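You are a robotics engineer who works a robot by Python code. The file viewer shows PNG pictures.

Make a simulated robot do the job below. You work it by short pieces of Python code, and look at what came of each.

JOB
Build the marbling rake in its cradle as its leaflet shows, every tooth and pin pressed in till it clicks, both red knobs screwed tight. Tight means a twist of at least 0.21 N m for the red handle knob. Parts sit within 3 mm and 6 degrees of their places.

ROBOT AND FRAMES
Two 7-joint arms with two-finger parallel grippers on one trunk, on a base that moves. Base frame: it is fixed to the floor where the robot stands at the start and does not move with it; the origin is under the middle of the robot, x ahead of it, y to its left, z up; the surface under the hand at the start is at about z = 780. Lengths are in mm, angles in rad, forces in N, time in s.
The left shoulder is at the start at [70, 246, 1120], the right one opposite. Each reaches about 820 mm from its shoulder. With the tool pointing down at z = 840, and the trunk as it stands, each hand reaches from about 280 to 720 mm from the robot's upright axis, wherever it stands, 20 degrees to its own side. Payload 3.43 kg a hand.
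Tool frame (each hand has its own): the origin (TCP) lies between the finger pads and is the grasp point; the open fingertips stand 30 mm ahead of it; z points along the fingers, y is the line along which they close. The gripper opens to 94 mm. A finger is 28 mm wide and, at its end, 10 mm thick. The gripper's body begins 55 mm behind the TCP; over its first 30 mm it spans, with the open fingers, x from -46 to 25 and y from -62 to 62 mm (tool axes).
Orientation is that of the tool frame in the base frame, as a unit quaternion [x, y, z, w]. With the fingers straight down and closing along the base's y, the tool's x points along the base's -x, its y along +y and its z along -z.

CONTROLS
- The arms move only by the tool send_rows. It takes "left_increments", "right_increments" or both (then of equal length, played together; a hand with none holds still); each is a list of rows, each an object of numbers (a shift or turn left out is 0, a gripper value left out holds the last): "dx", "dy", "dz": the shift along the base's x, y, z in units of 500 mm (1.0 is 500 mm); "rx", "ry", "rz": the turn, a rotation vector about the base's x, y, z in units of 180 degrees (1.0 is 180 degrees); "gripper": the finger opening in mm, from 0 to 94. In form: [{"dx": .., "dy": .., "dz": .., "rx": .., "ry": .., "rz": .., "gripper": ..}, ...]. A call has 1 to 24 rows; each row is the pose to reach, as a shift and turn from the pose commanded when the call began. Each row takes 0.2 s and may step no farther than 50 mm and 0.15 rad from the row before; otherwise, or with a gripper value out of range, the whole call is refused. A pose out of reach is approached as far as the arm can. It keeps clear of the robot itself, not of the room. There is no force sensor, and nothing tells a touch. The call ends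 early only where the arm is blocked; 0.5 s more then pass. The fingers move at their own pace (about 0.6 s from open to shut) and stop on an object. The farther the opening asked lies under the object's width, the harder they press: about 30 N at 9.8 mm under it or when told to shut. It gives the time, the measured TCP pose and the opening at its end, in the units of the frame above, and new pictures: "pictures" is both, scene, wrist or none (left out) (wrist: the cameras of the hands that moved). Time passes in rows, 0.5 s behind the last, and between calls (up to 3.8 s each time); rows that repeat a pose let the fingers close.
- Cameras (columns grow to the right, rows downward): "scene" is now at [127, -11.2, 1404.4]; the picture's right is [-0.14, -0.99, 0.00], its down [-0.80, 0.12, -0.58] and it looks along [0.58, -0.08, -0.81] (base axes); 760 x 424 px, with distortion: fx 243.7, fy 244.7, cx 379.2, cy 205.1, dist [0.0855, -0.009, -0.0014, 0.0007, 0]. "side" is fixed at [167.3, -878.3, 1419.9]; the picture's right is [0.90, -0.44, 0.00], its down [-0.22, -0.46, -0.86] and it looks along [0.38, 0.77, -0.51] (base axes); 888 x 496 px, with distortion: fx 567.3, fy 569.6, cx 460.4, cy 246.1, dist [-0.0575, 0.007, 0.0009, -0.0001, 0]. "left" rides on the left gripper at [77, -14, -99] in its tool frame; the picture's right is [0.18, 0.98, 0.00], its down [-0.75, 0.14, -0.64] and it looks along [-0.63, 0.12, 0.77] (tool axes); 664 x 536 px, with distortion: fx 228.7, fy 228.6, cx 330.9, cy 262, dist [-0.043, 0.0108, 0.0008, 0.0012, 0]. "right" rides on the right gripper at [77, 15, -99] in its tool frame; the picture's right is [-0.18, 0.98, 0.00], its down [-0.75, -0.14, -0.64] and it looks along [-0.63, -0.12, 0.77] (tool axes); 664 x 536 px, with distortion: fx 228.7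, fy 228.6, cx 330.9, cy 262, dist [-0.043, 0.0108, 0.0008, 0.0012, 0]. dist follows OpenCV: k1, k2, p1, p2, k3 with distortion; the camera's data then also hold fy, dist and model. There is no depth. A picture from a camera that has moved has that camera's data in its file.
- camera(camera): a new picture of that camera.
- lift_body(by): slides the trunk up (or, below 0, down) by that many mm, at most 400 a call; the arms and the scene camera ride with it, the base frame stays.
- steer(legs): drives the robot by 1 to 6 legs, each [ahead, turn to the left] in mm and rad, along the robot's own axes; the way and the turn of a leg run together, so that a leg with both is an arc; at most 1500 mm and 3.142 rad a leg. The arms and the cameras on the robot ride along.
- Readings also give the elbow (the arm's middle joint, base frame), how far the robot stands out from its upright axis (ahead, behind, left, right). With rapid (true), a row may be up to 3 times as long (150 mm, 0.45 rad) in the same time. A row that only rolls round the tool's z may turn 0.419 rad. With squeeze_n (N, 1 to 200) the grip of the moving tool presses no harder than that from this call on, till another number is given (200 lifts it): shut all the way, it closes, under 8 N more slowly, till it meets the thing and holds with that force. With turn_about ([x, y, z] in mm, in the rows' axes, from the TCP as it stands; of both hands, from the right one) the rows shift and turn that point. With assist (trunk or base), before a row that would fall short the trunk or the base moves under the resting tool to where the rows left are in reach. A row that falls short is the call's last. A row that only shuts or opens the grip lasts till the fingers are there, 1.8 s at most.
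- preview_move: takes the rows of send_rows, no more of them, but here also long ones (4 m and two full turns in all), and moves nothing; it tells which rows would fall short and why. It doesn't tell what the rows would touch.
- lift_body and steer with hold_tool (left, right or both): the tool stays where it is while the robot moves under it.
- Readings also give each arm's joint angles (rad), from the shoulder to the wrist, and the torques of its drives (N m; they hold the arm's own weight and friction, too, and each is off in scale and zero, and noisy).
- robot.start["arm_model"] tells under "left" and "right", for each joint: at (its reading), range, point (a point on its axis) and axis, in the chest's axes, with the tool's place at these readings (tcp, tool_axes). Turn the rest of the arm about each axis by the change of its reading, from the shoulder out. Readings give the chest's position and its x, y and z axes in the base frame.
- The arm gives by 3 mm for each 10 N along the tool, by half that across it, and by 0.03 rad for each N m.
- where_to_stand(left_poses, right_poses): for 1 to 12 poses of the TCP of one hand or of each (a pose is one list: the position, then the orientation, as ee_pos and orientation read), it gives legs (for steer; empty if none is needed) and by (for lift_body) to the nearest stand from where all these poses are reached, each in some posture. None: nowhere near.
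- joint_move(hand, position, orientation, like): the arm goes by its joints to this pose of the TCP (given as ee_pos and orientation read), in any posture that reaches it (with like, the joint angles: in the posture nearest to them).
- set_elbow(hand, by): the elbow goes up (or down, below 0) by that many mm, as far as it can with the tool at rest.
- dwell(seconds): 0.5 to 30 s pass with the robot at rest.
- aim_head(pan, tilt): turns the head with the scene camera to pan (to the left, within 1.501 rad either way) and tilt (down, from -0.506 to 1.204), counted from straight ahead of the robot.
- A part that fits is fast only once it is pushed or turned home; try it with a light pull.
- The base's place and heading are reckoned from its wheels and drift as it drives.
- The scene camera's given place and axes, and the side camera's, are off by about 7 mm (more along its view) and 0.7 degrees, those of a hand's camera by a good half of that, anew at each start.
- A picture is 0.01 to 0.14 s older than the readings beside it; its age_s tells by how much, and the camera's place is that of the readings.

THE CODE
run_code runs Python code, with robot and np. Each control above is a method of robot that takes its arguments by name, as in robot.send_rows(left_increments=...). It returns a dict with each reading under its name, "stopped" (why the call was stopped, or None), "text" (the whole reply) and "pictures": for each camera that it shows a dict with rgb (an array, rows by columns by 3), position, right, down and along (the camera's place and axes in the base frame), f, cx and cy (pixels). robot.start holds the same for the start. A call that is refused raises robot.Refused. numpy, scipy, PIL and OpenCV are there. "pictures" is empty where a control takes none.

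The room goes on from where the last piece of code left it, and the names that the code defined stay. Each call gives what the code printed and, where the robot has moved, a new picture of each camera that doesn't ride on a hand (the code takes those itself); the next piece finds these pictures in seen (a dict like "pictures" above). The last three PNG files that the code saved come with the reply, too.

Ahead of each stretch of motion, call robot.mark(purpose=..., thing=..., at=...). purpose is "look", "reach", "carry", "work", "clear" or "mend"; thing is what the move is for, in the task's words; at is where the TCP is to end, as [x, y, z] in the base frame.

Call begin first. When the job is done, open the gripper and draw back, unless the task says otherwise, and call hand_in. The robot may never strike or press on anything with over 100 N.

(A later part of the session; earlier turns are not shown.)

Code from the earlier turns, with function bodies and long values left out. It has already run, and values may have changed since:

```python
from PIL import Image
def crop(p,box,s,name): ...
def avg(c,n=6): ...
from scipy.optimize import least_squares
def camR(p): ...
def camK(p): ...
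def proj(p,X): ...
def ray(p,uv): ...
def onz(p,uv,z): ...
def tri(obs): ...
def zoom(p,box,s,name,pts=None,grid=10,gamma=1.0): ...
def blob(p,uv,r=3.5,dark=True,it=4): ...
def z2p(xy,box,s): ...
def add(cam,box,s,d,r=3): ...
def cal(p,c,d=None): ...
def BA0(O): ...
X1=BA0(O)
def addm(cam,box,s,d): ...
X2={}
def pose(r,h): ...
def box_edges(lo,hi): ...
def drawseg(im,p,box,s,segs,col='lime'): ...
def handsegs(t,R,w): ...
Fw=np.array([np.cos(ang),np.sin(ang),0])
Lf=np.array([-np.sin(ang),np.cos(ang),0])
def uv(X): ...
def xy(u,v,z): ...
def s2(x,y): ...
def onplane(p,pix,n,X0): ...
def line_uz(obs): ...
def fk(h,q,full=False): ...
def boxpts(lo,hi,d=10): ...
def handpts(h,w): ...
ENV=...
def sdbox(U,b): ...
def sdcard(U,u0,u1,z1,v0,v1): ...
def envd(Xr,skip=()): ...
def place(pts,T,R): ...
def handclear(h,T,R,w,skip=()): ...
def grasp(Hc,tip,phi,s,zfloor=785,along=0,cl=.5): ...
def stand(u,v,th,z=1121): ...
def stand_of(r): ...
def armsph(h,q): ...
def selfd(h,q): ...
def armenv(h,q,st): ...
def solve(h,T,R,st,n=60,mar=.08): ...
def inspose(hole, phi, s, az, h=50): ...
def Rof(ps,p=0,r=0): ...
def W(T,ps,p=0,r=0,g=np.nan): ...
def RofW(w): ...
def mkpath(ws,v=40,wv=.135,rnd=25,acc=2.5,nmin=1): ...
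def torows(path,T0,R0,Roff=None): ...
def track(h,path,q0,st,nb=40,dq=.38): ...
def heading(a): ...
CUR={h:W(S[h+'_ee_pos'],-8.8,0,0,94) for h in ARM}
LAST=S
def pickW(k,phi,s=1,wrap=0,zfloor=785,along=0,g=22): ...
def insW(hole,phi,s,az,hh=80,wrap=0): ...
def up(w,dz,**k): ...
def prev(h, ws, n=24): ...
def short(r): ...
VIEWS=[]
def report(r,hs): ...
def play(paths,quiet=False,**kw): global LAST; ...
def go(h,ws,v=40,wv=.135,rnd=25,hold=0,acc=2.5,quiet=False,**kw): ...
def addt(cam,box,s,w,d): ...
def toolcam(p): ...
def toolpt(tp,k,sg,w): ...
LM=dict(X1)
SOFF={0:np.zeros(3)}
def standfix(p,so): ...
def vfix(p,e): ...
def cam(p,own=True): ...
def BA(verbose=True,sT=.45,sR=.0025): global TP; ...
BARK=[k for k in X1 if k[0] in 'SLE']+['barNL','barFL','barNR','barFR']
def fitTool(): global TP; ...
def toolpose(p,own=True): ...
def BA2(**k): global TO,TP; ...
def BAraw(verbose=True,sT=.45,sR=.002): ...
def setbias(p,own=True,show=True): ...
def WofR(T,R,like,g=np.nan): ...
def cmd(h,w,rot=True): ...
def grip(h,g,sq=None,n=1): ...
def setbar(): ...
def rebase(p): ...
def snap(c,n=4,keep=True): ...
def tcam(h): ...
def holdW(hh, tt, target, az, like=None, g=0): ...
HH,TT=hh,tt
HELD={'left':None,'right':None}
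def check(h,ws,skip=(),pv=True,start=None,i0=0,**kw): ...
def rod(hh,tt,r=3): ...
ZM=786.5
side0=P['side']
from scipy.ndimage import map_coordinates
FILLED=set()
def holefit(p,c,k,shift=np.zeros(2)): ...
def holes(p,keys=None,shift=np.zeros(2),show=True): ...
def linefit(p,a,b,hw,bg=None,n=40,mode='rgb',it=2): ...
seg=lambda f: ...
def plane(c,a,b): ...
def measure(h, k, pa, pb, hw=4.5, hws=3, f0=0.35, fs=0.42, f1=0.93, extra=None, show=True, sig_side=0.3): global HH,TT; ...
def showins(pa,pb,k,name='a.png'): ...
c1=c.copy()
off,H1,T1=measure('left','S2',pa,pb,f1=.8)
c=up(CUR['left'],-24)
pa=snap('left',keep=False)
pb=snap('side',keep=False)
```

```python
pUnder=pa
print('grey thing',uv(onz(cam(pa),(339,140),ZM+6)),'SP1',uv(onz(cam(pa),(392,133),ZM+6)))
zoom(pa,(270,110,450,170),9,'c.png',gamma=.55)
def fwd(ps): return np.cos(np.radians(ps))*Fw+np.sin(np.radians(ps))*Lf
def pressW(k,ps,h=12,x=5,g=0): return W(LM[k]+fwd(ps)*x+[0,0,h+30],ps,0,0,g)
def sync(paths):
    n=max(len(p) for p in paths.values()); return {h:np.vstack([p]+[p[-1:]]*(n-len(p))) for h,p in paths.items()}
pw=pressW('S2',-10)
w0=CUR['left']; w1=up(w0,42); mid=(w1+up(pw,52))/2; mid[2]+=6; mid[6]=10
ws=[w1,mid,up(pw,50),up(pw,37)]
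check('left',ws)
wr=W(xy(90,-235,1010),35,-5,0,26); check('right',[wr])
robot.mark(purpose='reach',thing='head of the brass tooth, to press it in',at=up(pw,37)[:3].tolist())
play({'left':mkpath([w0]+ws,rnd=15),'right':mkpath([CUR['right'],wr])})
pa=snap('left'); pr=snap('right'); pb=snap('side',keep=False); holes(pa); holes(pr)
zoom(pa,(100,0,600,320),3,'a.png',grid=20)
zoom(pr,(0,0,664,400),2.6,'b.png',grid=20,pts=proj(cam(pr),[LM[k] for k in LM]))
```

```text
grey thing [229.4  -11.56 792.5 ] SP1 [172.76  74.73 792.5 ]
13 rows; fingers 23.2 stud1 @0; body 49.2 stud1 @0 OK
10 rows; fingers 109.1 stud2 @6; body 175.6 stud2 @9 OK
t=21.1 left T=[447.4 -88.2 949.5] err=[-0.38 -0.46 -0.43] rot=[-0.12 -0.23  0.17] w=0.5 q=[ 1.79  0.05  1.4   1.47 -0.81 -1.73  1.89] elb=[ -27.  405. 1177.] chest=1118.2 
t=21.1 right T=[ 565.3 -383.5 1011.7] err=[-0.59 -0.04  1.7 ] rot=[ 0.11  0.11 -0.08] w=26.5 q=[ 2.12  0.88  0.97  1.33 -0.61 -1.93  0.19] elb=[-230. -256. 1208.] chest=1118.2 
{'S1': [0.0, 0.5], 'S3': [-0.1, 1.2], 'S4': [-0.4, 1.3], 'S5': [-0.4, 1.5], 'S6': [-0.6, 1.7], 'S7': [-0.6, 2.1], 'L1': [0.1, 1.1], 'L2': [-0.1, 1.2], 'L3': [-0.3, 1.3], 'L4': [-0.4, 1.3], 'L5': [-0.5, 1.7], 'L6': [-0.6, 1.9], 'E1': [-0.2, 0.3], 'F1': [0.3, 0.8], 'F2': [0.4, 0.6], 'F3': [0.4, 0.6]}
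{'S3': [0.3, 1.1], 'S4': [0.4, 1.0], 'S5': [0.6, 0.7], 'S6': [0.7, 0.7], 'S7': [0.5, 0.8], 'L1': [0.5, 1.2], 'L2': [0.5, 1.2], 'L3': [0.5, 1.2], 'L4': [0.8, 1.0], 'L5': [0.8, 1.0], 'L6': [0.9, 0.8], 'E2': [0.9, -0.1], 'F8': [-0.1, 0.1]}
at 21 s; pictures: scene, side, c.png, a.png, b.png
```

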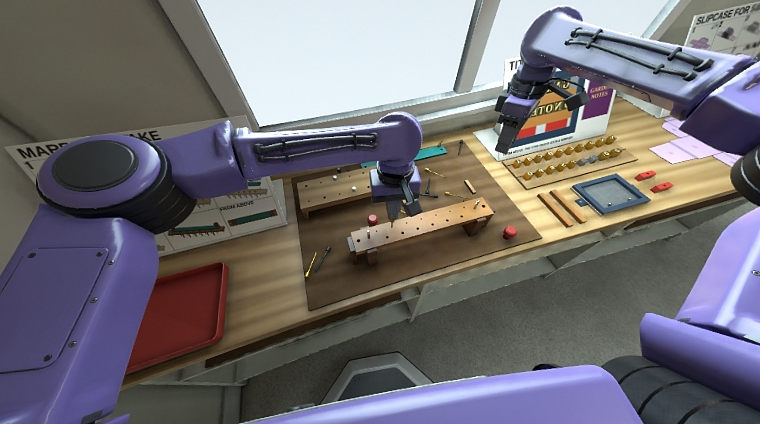

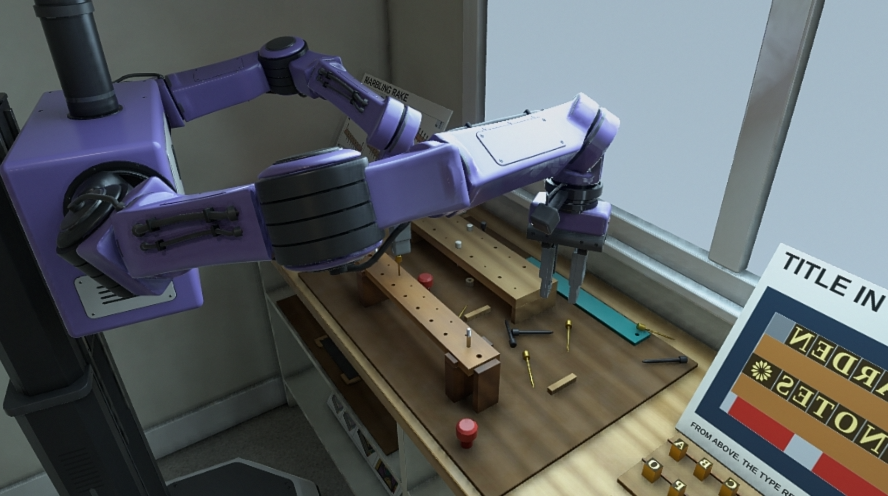

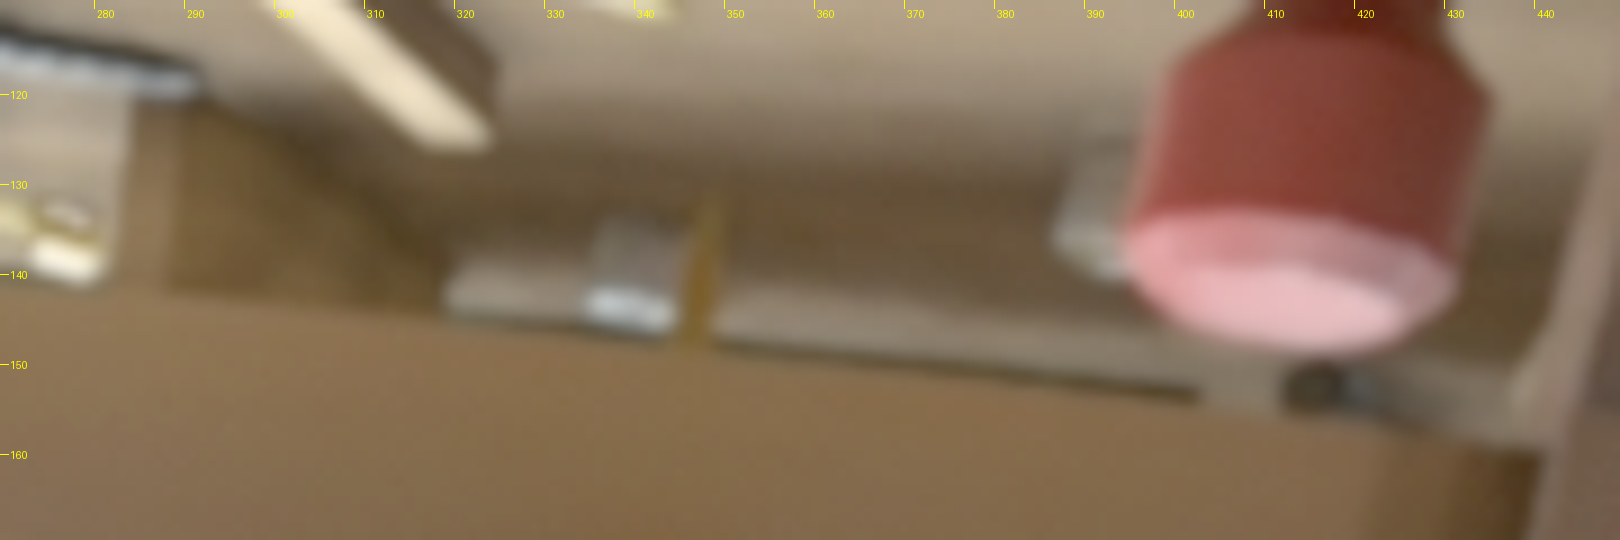

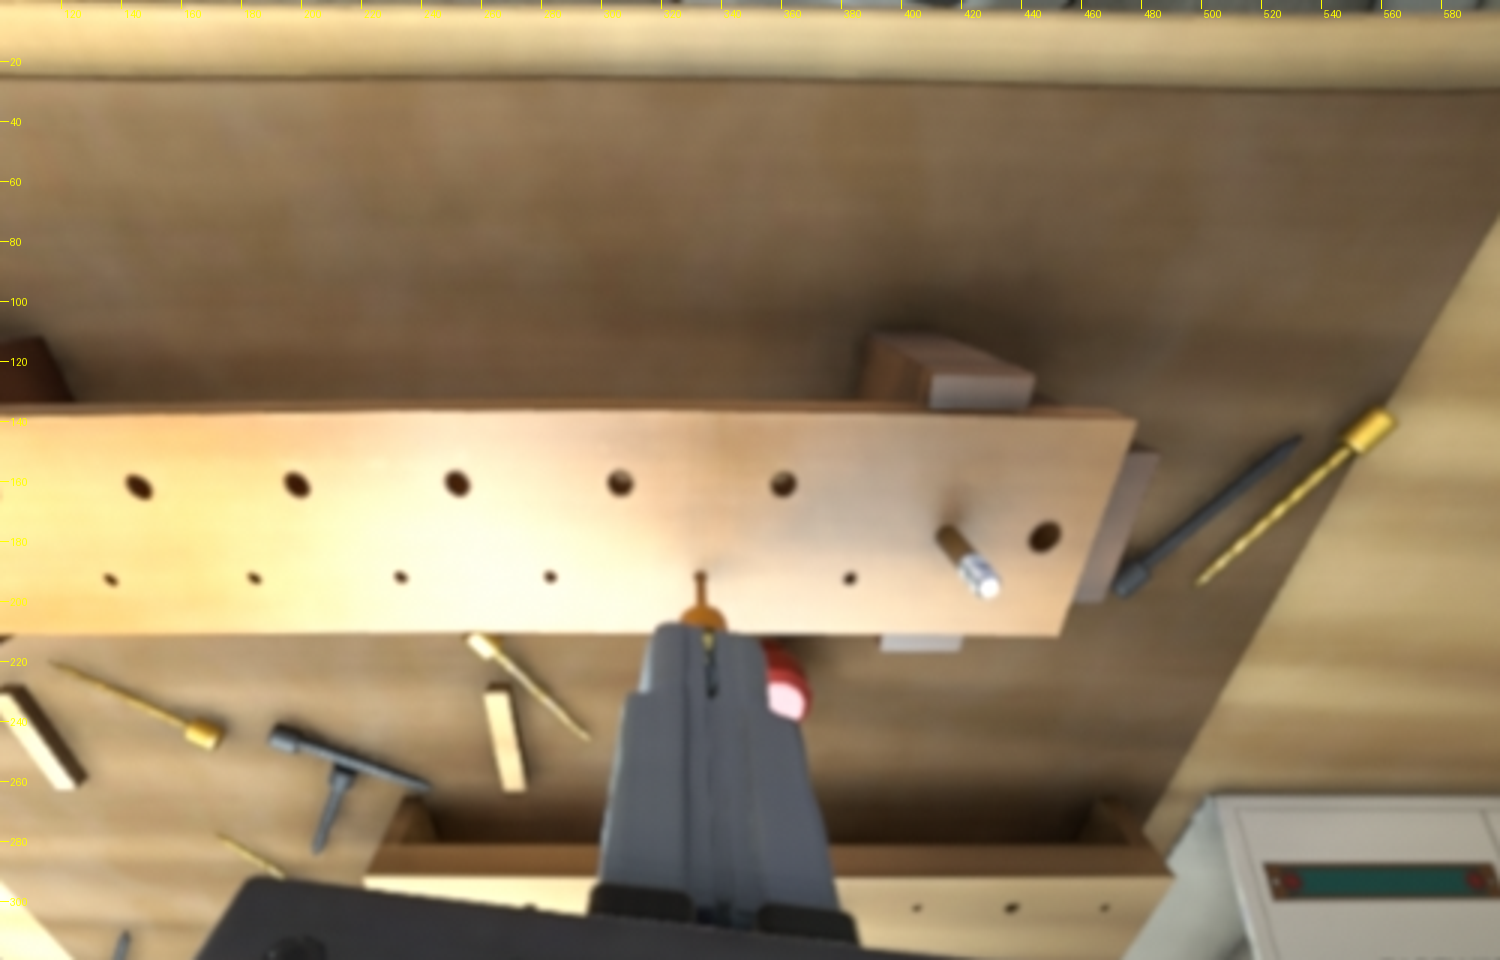

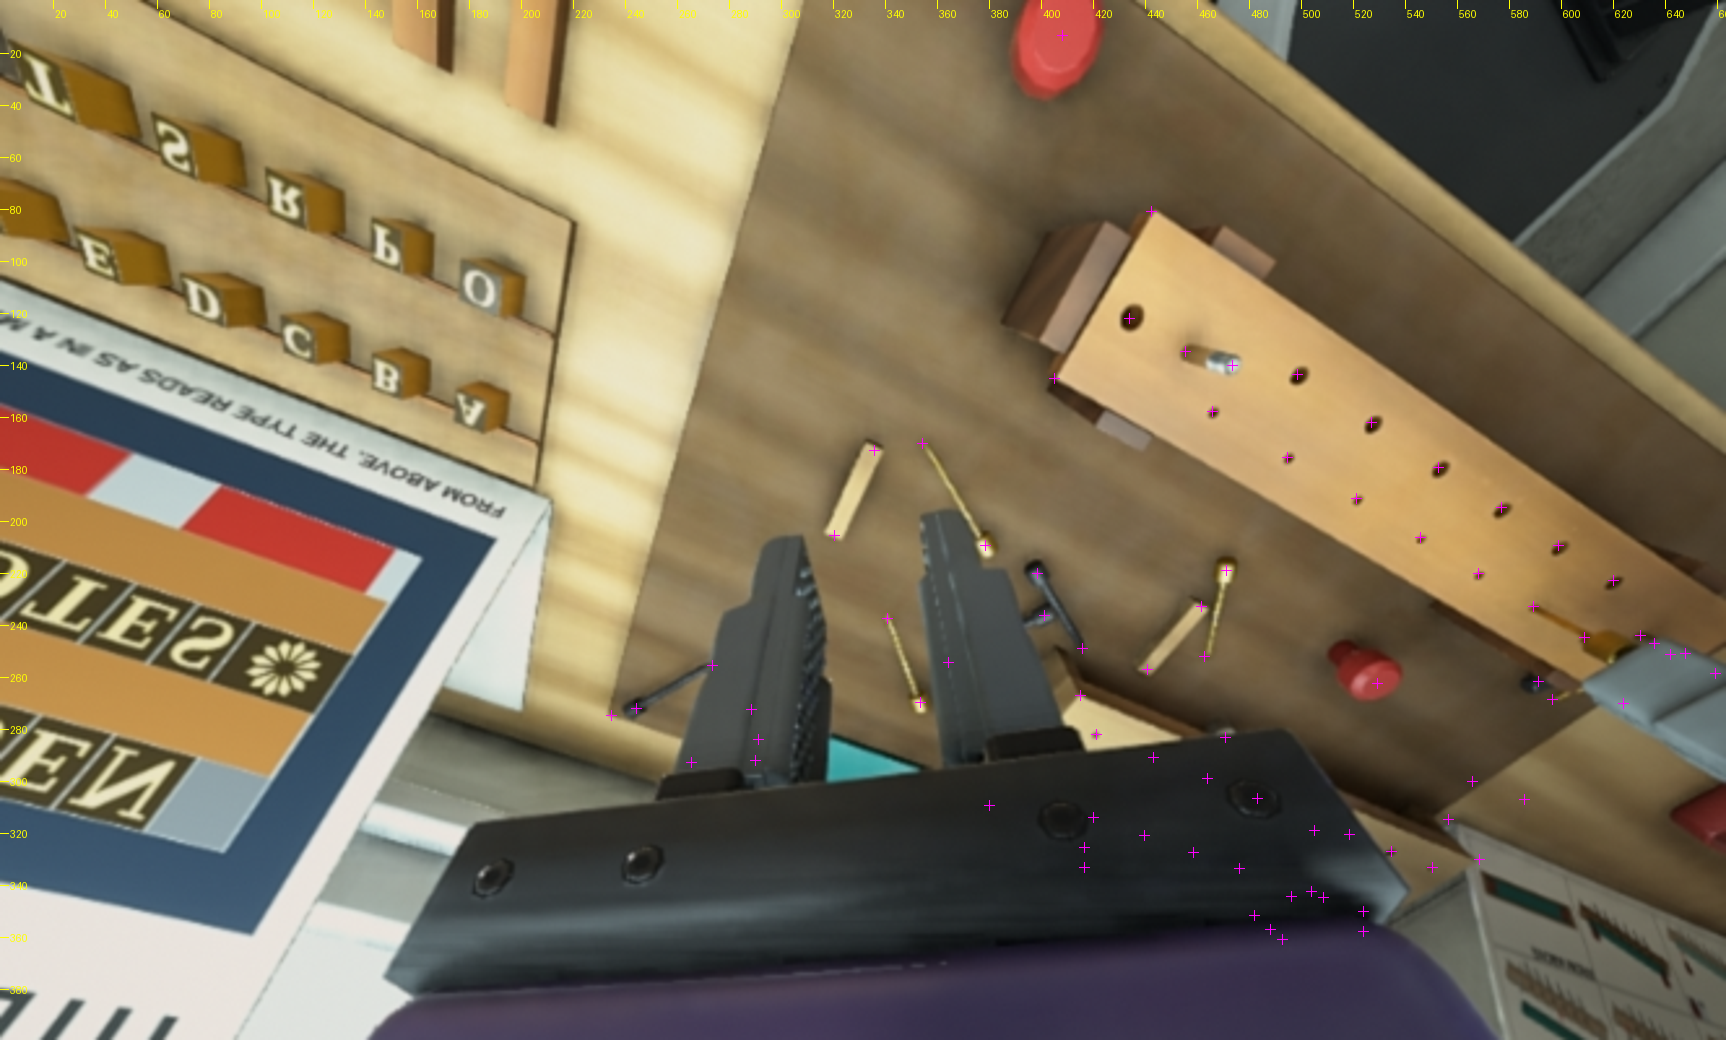

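```python
BA(); setbias(pa); setbar()
def locate(p,keys=None,sT=1.0,sR=.002,show=False):
    # this picture's own pose from the holes alone (no refit of the rest)
    o=holes(p,keys,show=show)
    if len(o)<3: return p
    U=np.array(list(o.values())); X=[LM[k] for k in o]
    def f(e):
        r=((proj(standfix(vfix(cal(p,p['cam']),e),SOFF[p['stand']]),X)-U)/.25).ravel(); return np.r_[r/(1+(r/3)**2)**.25,e[:3]/sT,e[3:]/sR]
    p['e']=least_squares(f,np.zeros(6),x_scale=[1,1,1,.003,.003,.003]).x; p['n']=len(o); return p
def height(h,k):
    p=locate(snap(h,keep=False),BARK[:15]); T,R=toolpose(p)
    print(f"cmd tip {CUR[h][2]-30-LM[k][2]:.2f}  seen tip {(T+R@[5,0,30])[2]-LM[k][2]:.2f}  reading {p['T'][2]-30-LM[k][2]:.1f} n={p.get('n')} tq",LAST[h+'_joint torques']); return p
robot.mark(purpose='work',thing='brass tooth: press in till it clicks',at=pressW('S2',-10)[:3].tolist())
height('left','S2')
ims=[]
for hh_ in (16,11):
    go('left',[pressW('S2',-10,hh_)],v=12 if hh_>12 else 4,acc=1.5,quiet=True); p=height('left','S2')
    ims.append(zoom(p,(300,170,370,240),8,None,gamma=.8))
    pr=snap('right',keep=False); ims.append(zoom(pr,(570,210,640,280),8,None,gamma=.7))
def tile(ims,name,cols=4):
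    w=max(i.width for i in ims);h=max(i.height for i in ims); cols=min(cols,len(ims)); im=Image.new('RGB',(w*cols,h*((len(ims)-1)//cols+1)))
    for j,i in enumerate(ims): im.paste(i,(w*(j%cols),h*(j//cols)))
    im.save(name)
tile(ims,'a.png',2)
```

```text
rms 0.55 TP [ 24.15  39.44 -64.21  21.67 -64.18  23.52  47.03 -74.44  13.31   1.21  29.97]
scene [ 3.32 -1.31  7.58] [ 0.45 -0.32  0.2 ] +- [1.34 1.43 0.84]
side [ 4.03 -2.35 -4.81] [ 0.01  0.25 -0.13] +- [1.31 1.3  1.44]
left [-2.05  0.52  0.86] [0.27 0.51 0.11] +- [0.22 0.41 0.36]
right [-4.67  3.25  3.35] [-0.38  0.31 -0.38] +- [0.2  0.42 0.39]
5 left [0.35 0.47 0.02] [0.   0.08 0.  ] px 0.25 []
7 left [ 0.77 -0.2  -0.11] [-0.06 -0.02 -0.03] px 0.1 []
10 left [-0.54 -0.66 -0.16] [-0.   -0.01  0.01] px 0.12 []
11 left [-0.18  0.76  0.33] [-0.04 -0.06 -0.07] px 0.16 []
12 left [-0.17 -0.16 -0.51] [ 0.09  0.13 -0.12] px 0.11 []
13 right [ 0.12 -0.08 -0.13] [-0.04 -0.12  0.17] px 0.11 []
S4 [ 455.7  -166.77  871.01] [0.31 0.25 0.32]
bias [-0.55 -0.63 -0.94] [-0.03 -0.1   0.05] true-reading [-0.17 -0.16 -0.51]
cmd tip 48.95  seen tip 48.03  reading 48.5 n=13 tq [14.89, 3.71, 9.45, -3.03, -0.14, 0.12, 0.37]
cmd tip 16.00  seen tip 18.81  reading 18.6 n=13 tq [12.22, 2.13, 7.44, -2.14, -0.05, 0.21, 0.38]
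cmd tip 11.00  seen tip 13.18  reading 12.3 n=13 tq [12.26, 2.42, 7.84, -2.22, -0.12, 0.21, 0.34]
at 24 s; pictures: scene, side, a.png
```

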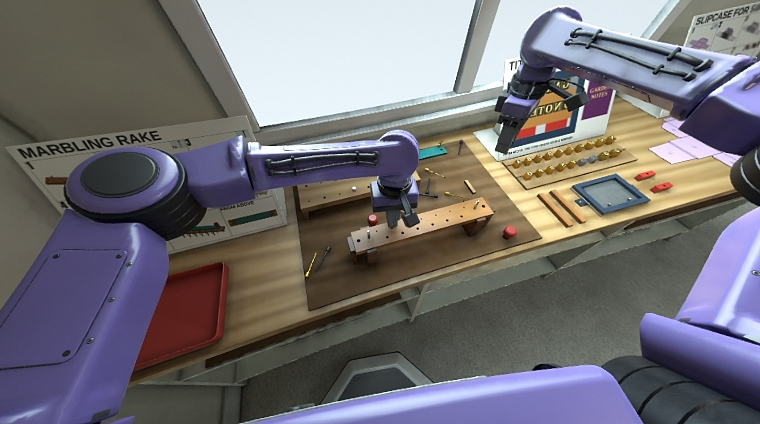

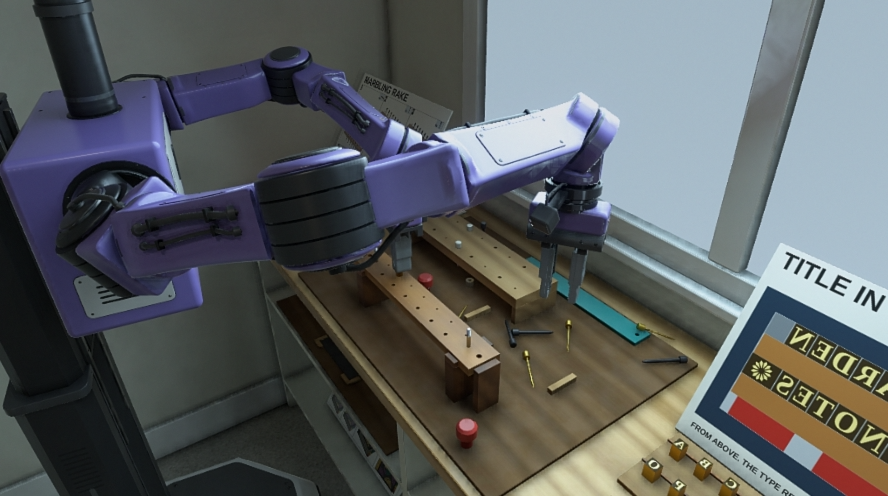

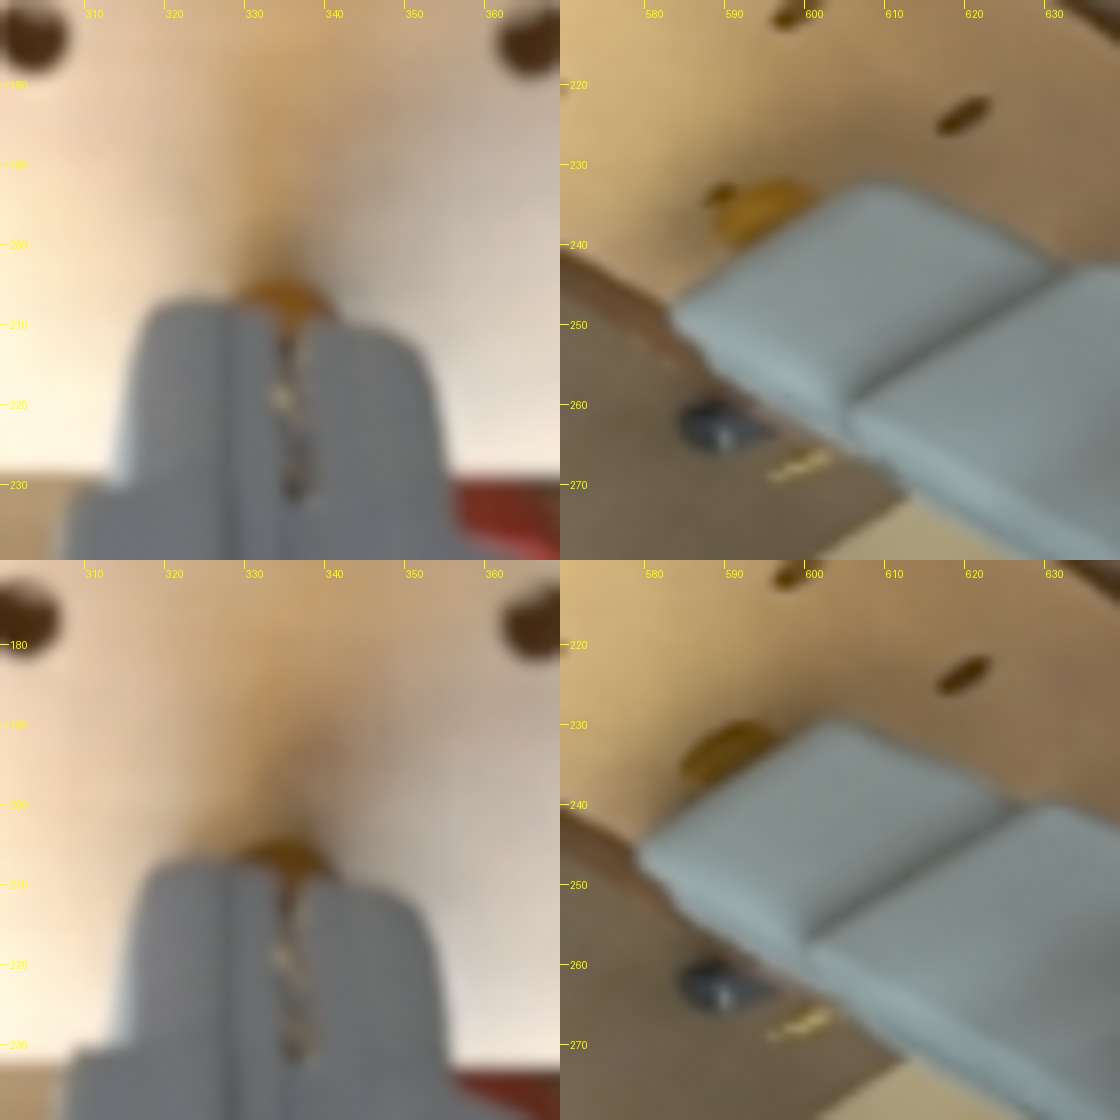

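```python
ims=[]
for hh_ in (7,3):
    go('left',[pressW('S2',-10,hh_)],v=4,acc=1,quiet=True); p=height('left','S2')
    ims.append(zoom(p,(300,170,370,240),8,None,gamma=.8))
    pr=snap('right',keep=False); ims.append(zoom(pr,(570,210,640,280),8,None,gamma=.7))
tile(ims,'a.png',2)
```

```text
cmd tip 7.00  seen tip 12.69  reading 12.1 n=13 tq [9.71, 1.29, 5.54, -1.97, 0.07, 0.35, 0.35]
cmd tip 3.00  seen tip 12.63  reading 12.0 n=13 tq [6.51, 0.69, 2.96, -1.25, 0.11, 0.52, 0.34]
at 25 s; pictures: scene, side, a.png
```

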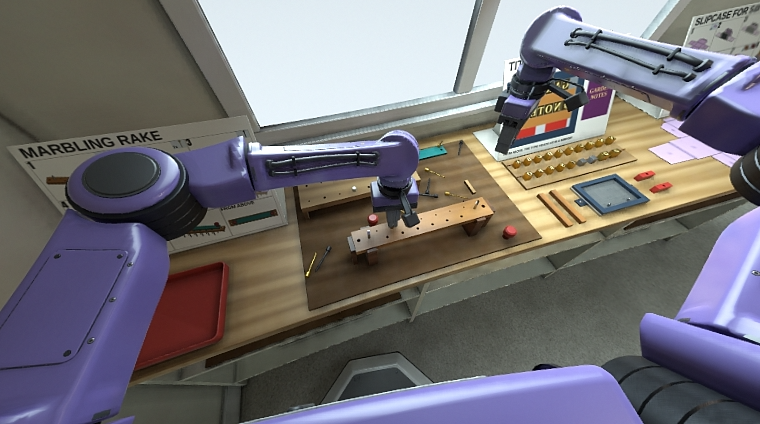

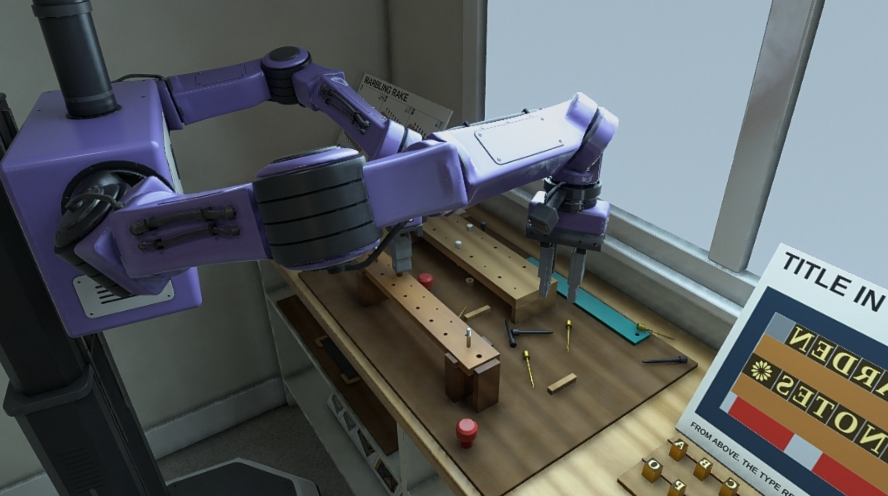

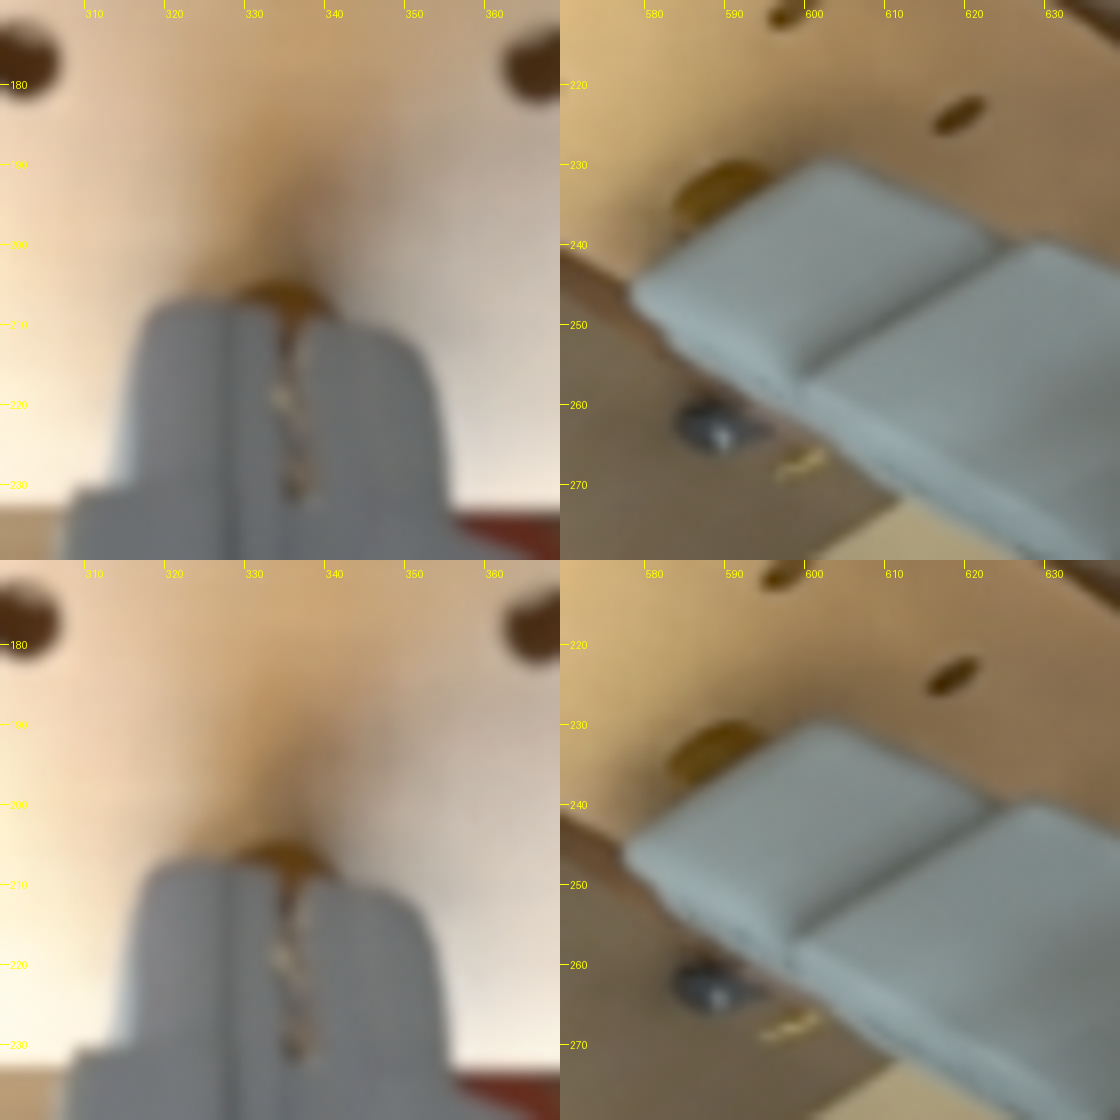

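```python
go('left',[pressW('S2',-10,-1)],v=4,acc=1,quiet=True); p=height('left','S2')
for k in ['G1h','G1t']: X2[k]=LM[k].copy()
w0=pressW('S2',-10,30); 
for phi in (72,76,80):
  pk=pickW('G1',phi,1,0,ZM,along=0,g=20); print(pk,handclear('left',pk[:3],RofW(pk),20))
  for az in (-30,-40):
    iw=insW(LM['S3'],phi+4,1,az); print(phi,az,short(prev('left',[up(w0,20),W(xy(0,230,950),70,-5),up(pk,50),pk,up(pk,120),up(iw,30),iw,up(iw,-30)])))
```

```text
cmd tip -1.00  seen tip 12.59  reading 12.0 n=13 tq [3.19, -0.15, 0.4, -0.81, 0.2, 0.66, 0.36]
[382.73 136.94 819.86 153.34 -18.     0.    20.  ] ((np.float64(85.6), 'ce1'), (np.float64(68.6), 'ce1'))
72 -30 row 17, 18 (row 17: the arm would meet the robot's body; short by 9.0 mm and 0.122 rad; another posture of the arm reaches th
72 -40 row 17 (row 17: the arm would meet the robot's body; short by 5.0 mm and 0.07 rad; another posture of the arm reaches the las
[384.34 136.42 819.5  153.34 -14.     0.    20.  ] ((np.float64(85.0), 'ce1'), (np.float64(65.3), 'ce1'))
76 -30 row 17, 18, 19, 20, 21, 22, 23, 24 (row 17: the arm would meet the robot's body; short by 29.0 mm and 0.401 rad; another post
76 -40 row 17, 18 (row 17: the arm would meet the robot's body; short by 18.0 mm and 0.279 rad; another posture of the arm reaches t
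[385.72 135.98 818.98 153.34 -10.     0.    20.  ] ((np.float64(84.6), 'ce1'), (np.float64(62.4), 'ce1'))
80 -30 row 16, 17, 18, 19, 20, 21, 22, 23, 24 (row 16: the arm would meet the robot's body; short by 15.0 mm and 0.209 rad; another 
80 -40 row 16, 17, 18, 19, 20, 21, 22, 23, 24 (row 16: the arm would meet the robot's body; short by 17.0 mm and 0.262 rad; another
at 25 s; pictures: scene, side
```

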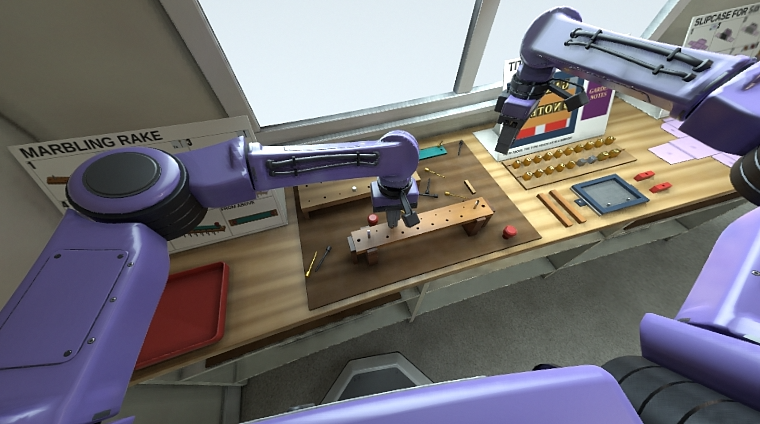

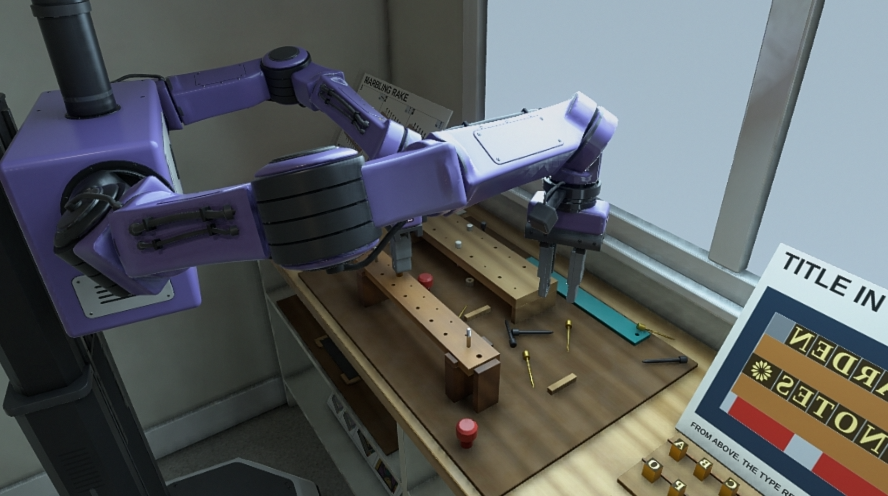

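```python
for phi in (70,76):
  pk=pickW('G1',phi,1,0,ZM,along=0,g=20)
  print(phi,'reach',short(prev('left',[up(w0,20),W(xy(0,230,950),70,-5),up(pk,50),pk])))
  for via in [W(xy(30,220,1000),40,0),W(xy(30,200,1000),10,10),W(xy(20,170,1000),-20,20)]:
    for az in (-30,-40):
        iw=insW(LM['S3'],phi+4,1,az); print(phi,via[3:5],az,short(prev('left',[up(w0,20),W(xy(0,230,950),70,-5),up(pk,50),pk,up(pk,90),via,up(iw,30),iw,up(iw,-30)])))
```

```text
70 reach OK
70 [40.  0.] -30 row 23 (row 23: the arm would meet the robot's body; short by 24.0 mm and 0.244 rad; another posture of the arm reaches the l
70 [40.  0.] -40 OK
70 [10. 10.] -30 row 23 (row 23: the arm would meet the robot's body; short by 20.0 mm and 0.175 rad; another posture of the arm reaches the l
70 [10. 10.] -40 OK
70 [-20.  20.] -30 row 23 (row 23: the arm would meet the robot's body; short by 12.0 mm and 0.087 rad; another posture of the arm reaches the l
70 [-20.  20.] -40 OK
76 reach OK
76 [40.  0.] -30 row 21 (row 21: the arm would meet the robot's body; short by 12.0 mm and 0.122 rad; another posture of the arm reaches the l
76 [40.  0.] -40 row 21 (row 21: the arm would meet the robot's body; short by 4.0 mm and 0.052 rad; another posture of the arm reaches the la
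76 [10. 10.] -30 row 22 (row 22: the arm would meet the robot's body; short by 26.0 mm and 0.244 rad; another posture of the arm reaches the l
76 [10. 10.] -40 row 23 (row 23: the arm would meet the robot's body; short by 26.0 mm and 0.262 rad; another posture of the arm reaches the l
76 [-20.  20.] -30 row 23 (row 23: the arm would meet the robot's body; short by 13.0 mm and 0.105 rad; another posture of the arm reaches the l
76 [-20.  20.] -40 OK
at 25 s; pictures: scene, side
```

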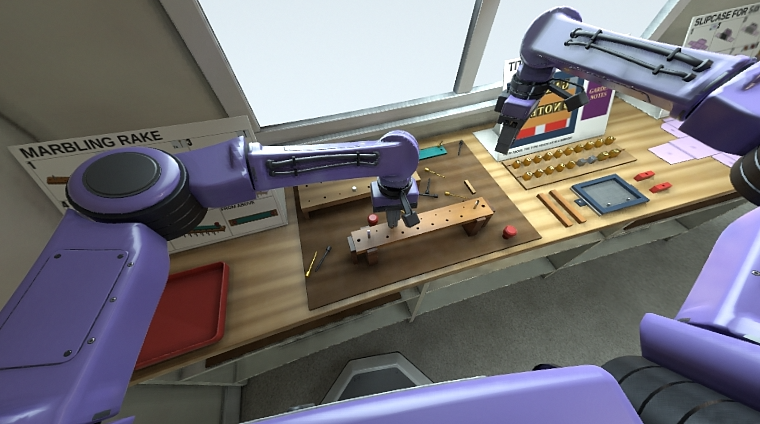

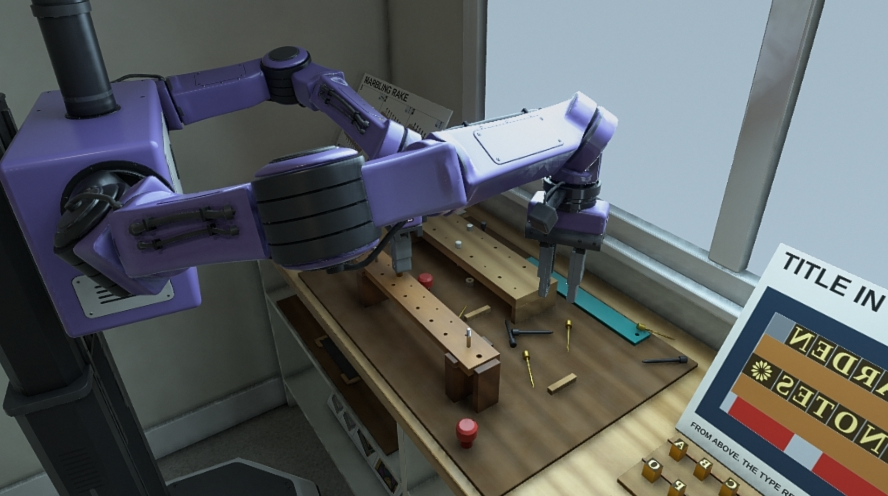

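```python
def addhead(k,hh=12.5): c=uv(LM[k]); ENV['h'+k]=(c[0]-6,c[0]+6,c[1]-6,c[1]+6,c[2],c[2]+hh)
addhead('S2')
pk=pickW('G1',70,1,0,ZM,g=20)
ws=[pressW('S2',-10,55),W(xy(0,230,945),70,-5,0,20),up(pk,65),up(pk,30)]
check('left',ws,i0=3)
robot.mark(purpose='reach',thing='brass tooth',at=pk[:3].tolist())
go('left',ws)
pa=snap('left'); holes(pa)
zoom(pa,(250,100,430,280),6,'a.png',pts=proj(cam(pa),[LM[k] for k in('G1h','G1t','K1h','K1t')]))
pr=snap('right',keep=False); pb=snap('side',keep=False)
tile([zoom(pr,(570,210,640,280),8,None,gamma=.7),zoom(pb,(380,250,420,290),14,None,gamma=.7)],'b.png')
```

```text
27 rows; fingers 16.3 stud1 @8; body 81.5 ce1 @26 OK
t=32.1 left T=[380.2 136.  850.2] err=[-1.69 -1.21  0.22] rot=[ 0.14  0.04 -0.11] w=19.3 q=[ 2.61 -0.14  0.3   2.42  0.2   0.2   2.85] elb=[-145.  389. 1353.] chest=1121.2 
{'E1': [4.6, 2.6]}
at 32 s; pictures: scene, side, a.png, b.png
```

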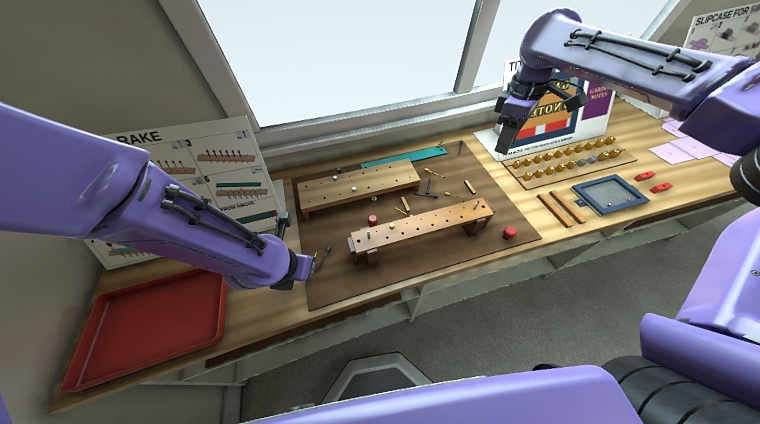

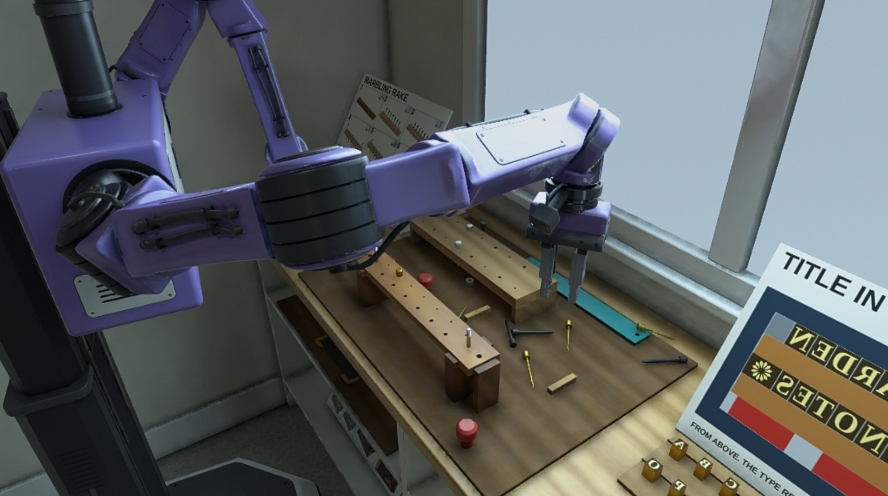

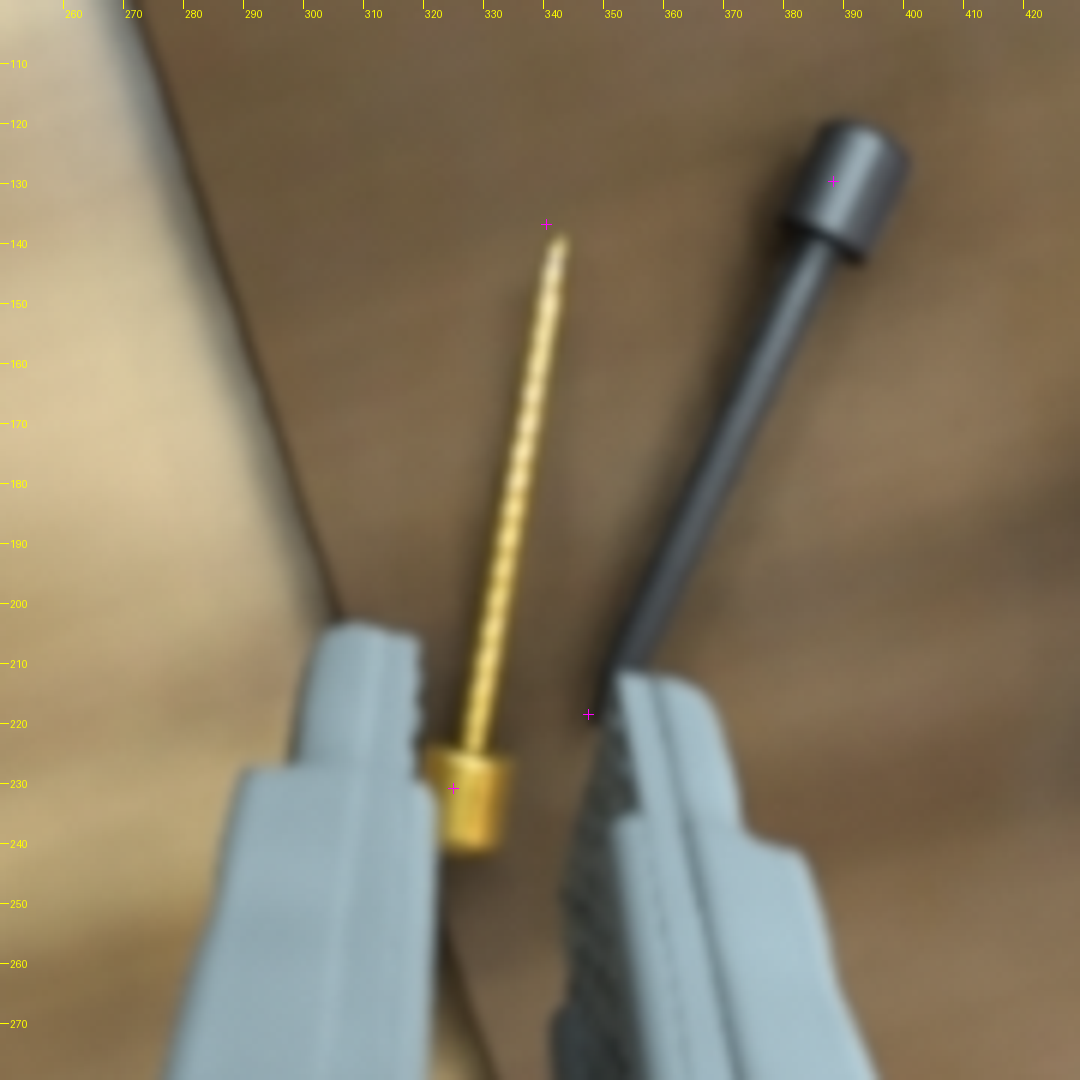

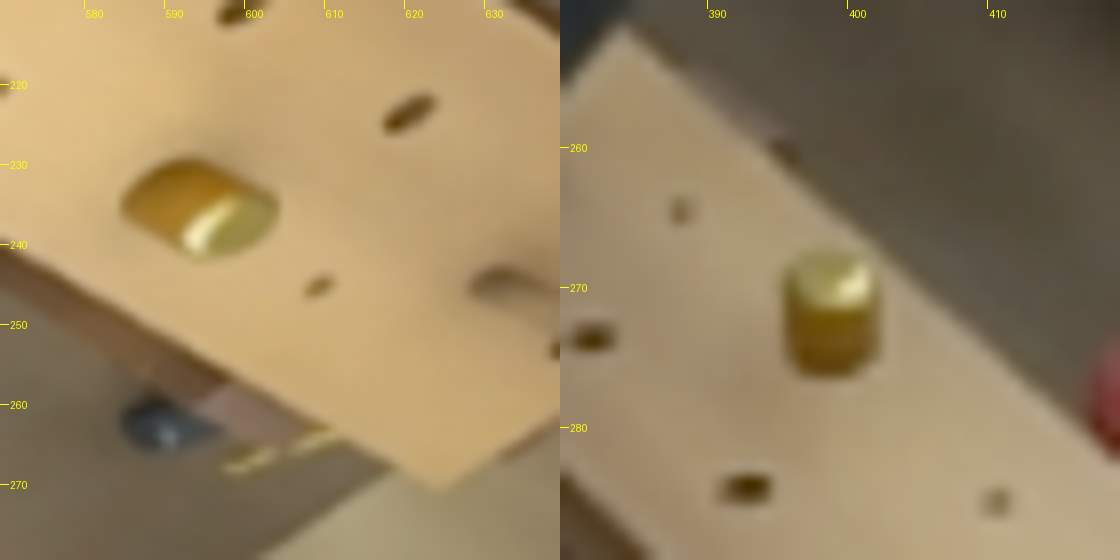

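```python
def samp(p,G): return np.stack([map_coordinates(p['rgb'][...,i].astype(float),[G[...,1],G[...,0]],order=1) for i in range(3)],-1)
def findtip(p,a,b,hw,rng_=10,lev=.22):
    d=(b-a)/np.linalg.norm(b-a); n=np.array([-d[1],d[0]]); s=np.arange(-15,rng_+15,.25); G=b+s[:,None]*d
    c=np.linalg.norm(samp(p,G)-(samp(p,G+hw*n)+samp(p,G-hw*n))/2,axis=1); ref=np.median(c[s<-3])
    i=np.argmax((c<lev*ref)&(s>-3)); return b+s[i]*d
def lying(k,p,zh=None,zt=None,f0=.3,f1=.85,hw=None,show='a.png',H=None,T_=None):
    black=k[0]=='K'; zh=ZM+5.5 if zh is None else zh; zt=ZM+(2.7 if black else 1.2) if zt is None else zt
    c=cam(p); H=X2[k+'h'].copy() if H is None else H; T_=X2[k+'t'].copy() if T_ is None else T_; H[2]=zh; T_[2]=zt
    e=proj(c,[H+f0*(T_-H),H+f1*(T_-H)]); hw=hw or (8 if black else 6)
    a,b,res,wd=linefit(p,e[0],e[1],hw,it=3); tp=findtip(p,a,b,hw-1,14)
    Tn=onz(c,tp,zt); A=onz(c,a,zh+f0*(zt-zh)); d=(A-Tn)/np.linalg.norm(A-Tn); Hn=Tn+68*d
    print(k,'head moved',(Hn-H)[:2],'tip',(Tn-T_)[:2],'fit',round(res,2),'width',round(wd,1)); X2[k+'h'],X2[k+'t']=Hn,Tn
    u=proj(c,[Hn,Tn]); lo=(u.min(0)-45).astype(int); hi=(u.max(0)+45).astype(int)
    return zoom(p,(lo[0],lo[1],hi[0],hi[1]),5,show,pts=u,gamma=.8)
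def blend(p,wc=.5):
    # no holes in view: take the mean of the commanded pose and the reading
    p['e']=np.r_[wc*(p['cmd'][:3]+[-.5,-.3,-.5]-p['T']),0,0,0]; return p
pa['obs']={}; blend(pa); setbias(pa)
i1=lying('G1',pa,show=None)
pk=pickW('G1',70,1,0,ZM,along=0,g=20); c=cmd('left',pk); print(pk,c)
go('left',[up(c,14),c],v=15,acc=1.5)
p=blend(snap('left')); pG=p
i2=lying('G1',p,show=None); tile([i1,i2],'a.png')
T,R=toolpose(p); print('in hand',R.T@(X2['G1h']-T),R.T@(X2['G1t']-T),LAST['left_joint torques'])
```

```text
bias [-1.1  -0.75 -0.14] [ 0.14  0.04 -0.11] true-reading [ 0.6   0.45 -0.36]
G1 head moved [-1.03 -0.98] tip [-0.84 -1.11] fit 0.03 width 3.3
[380.87 136.23 819.98 153.28 -20.     0.    20.  ] [381.97 136.98 820.12 153.43 -20.08   0.13  20.  ]
t=33.3 left T=[381.6 136.4 821.4] err=[-0.37 -0.58  1.28] rot=[ 0.11 -0.12 -0.06] w=19.4 q=[ 2.47 -0.1   0.3   2.37  0.29  0.31  2.66] elb=[-111.  394. 1326.] chest=1119.8 
G1 head moved [1.12 0.33] tip [1.16 0.41] fit 0.03 width 3.7
in hand [-9.04 -0.14 27.14] [53.22 -0.17 54.49] [7.97, 4.22, 2.41, -2.5, -0.03, 0.1, 0.32]
at 33 s; pictures: scene, side, a.png
```

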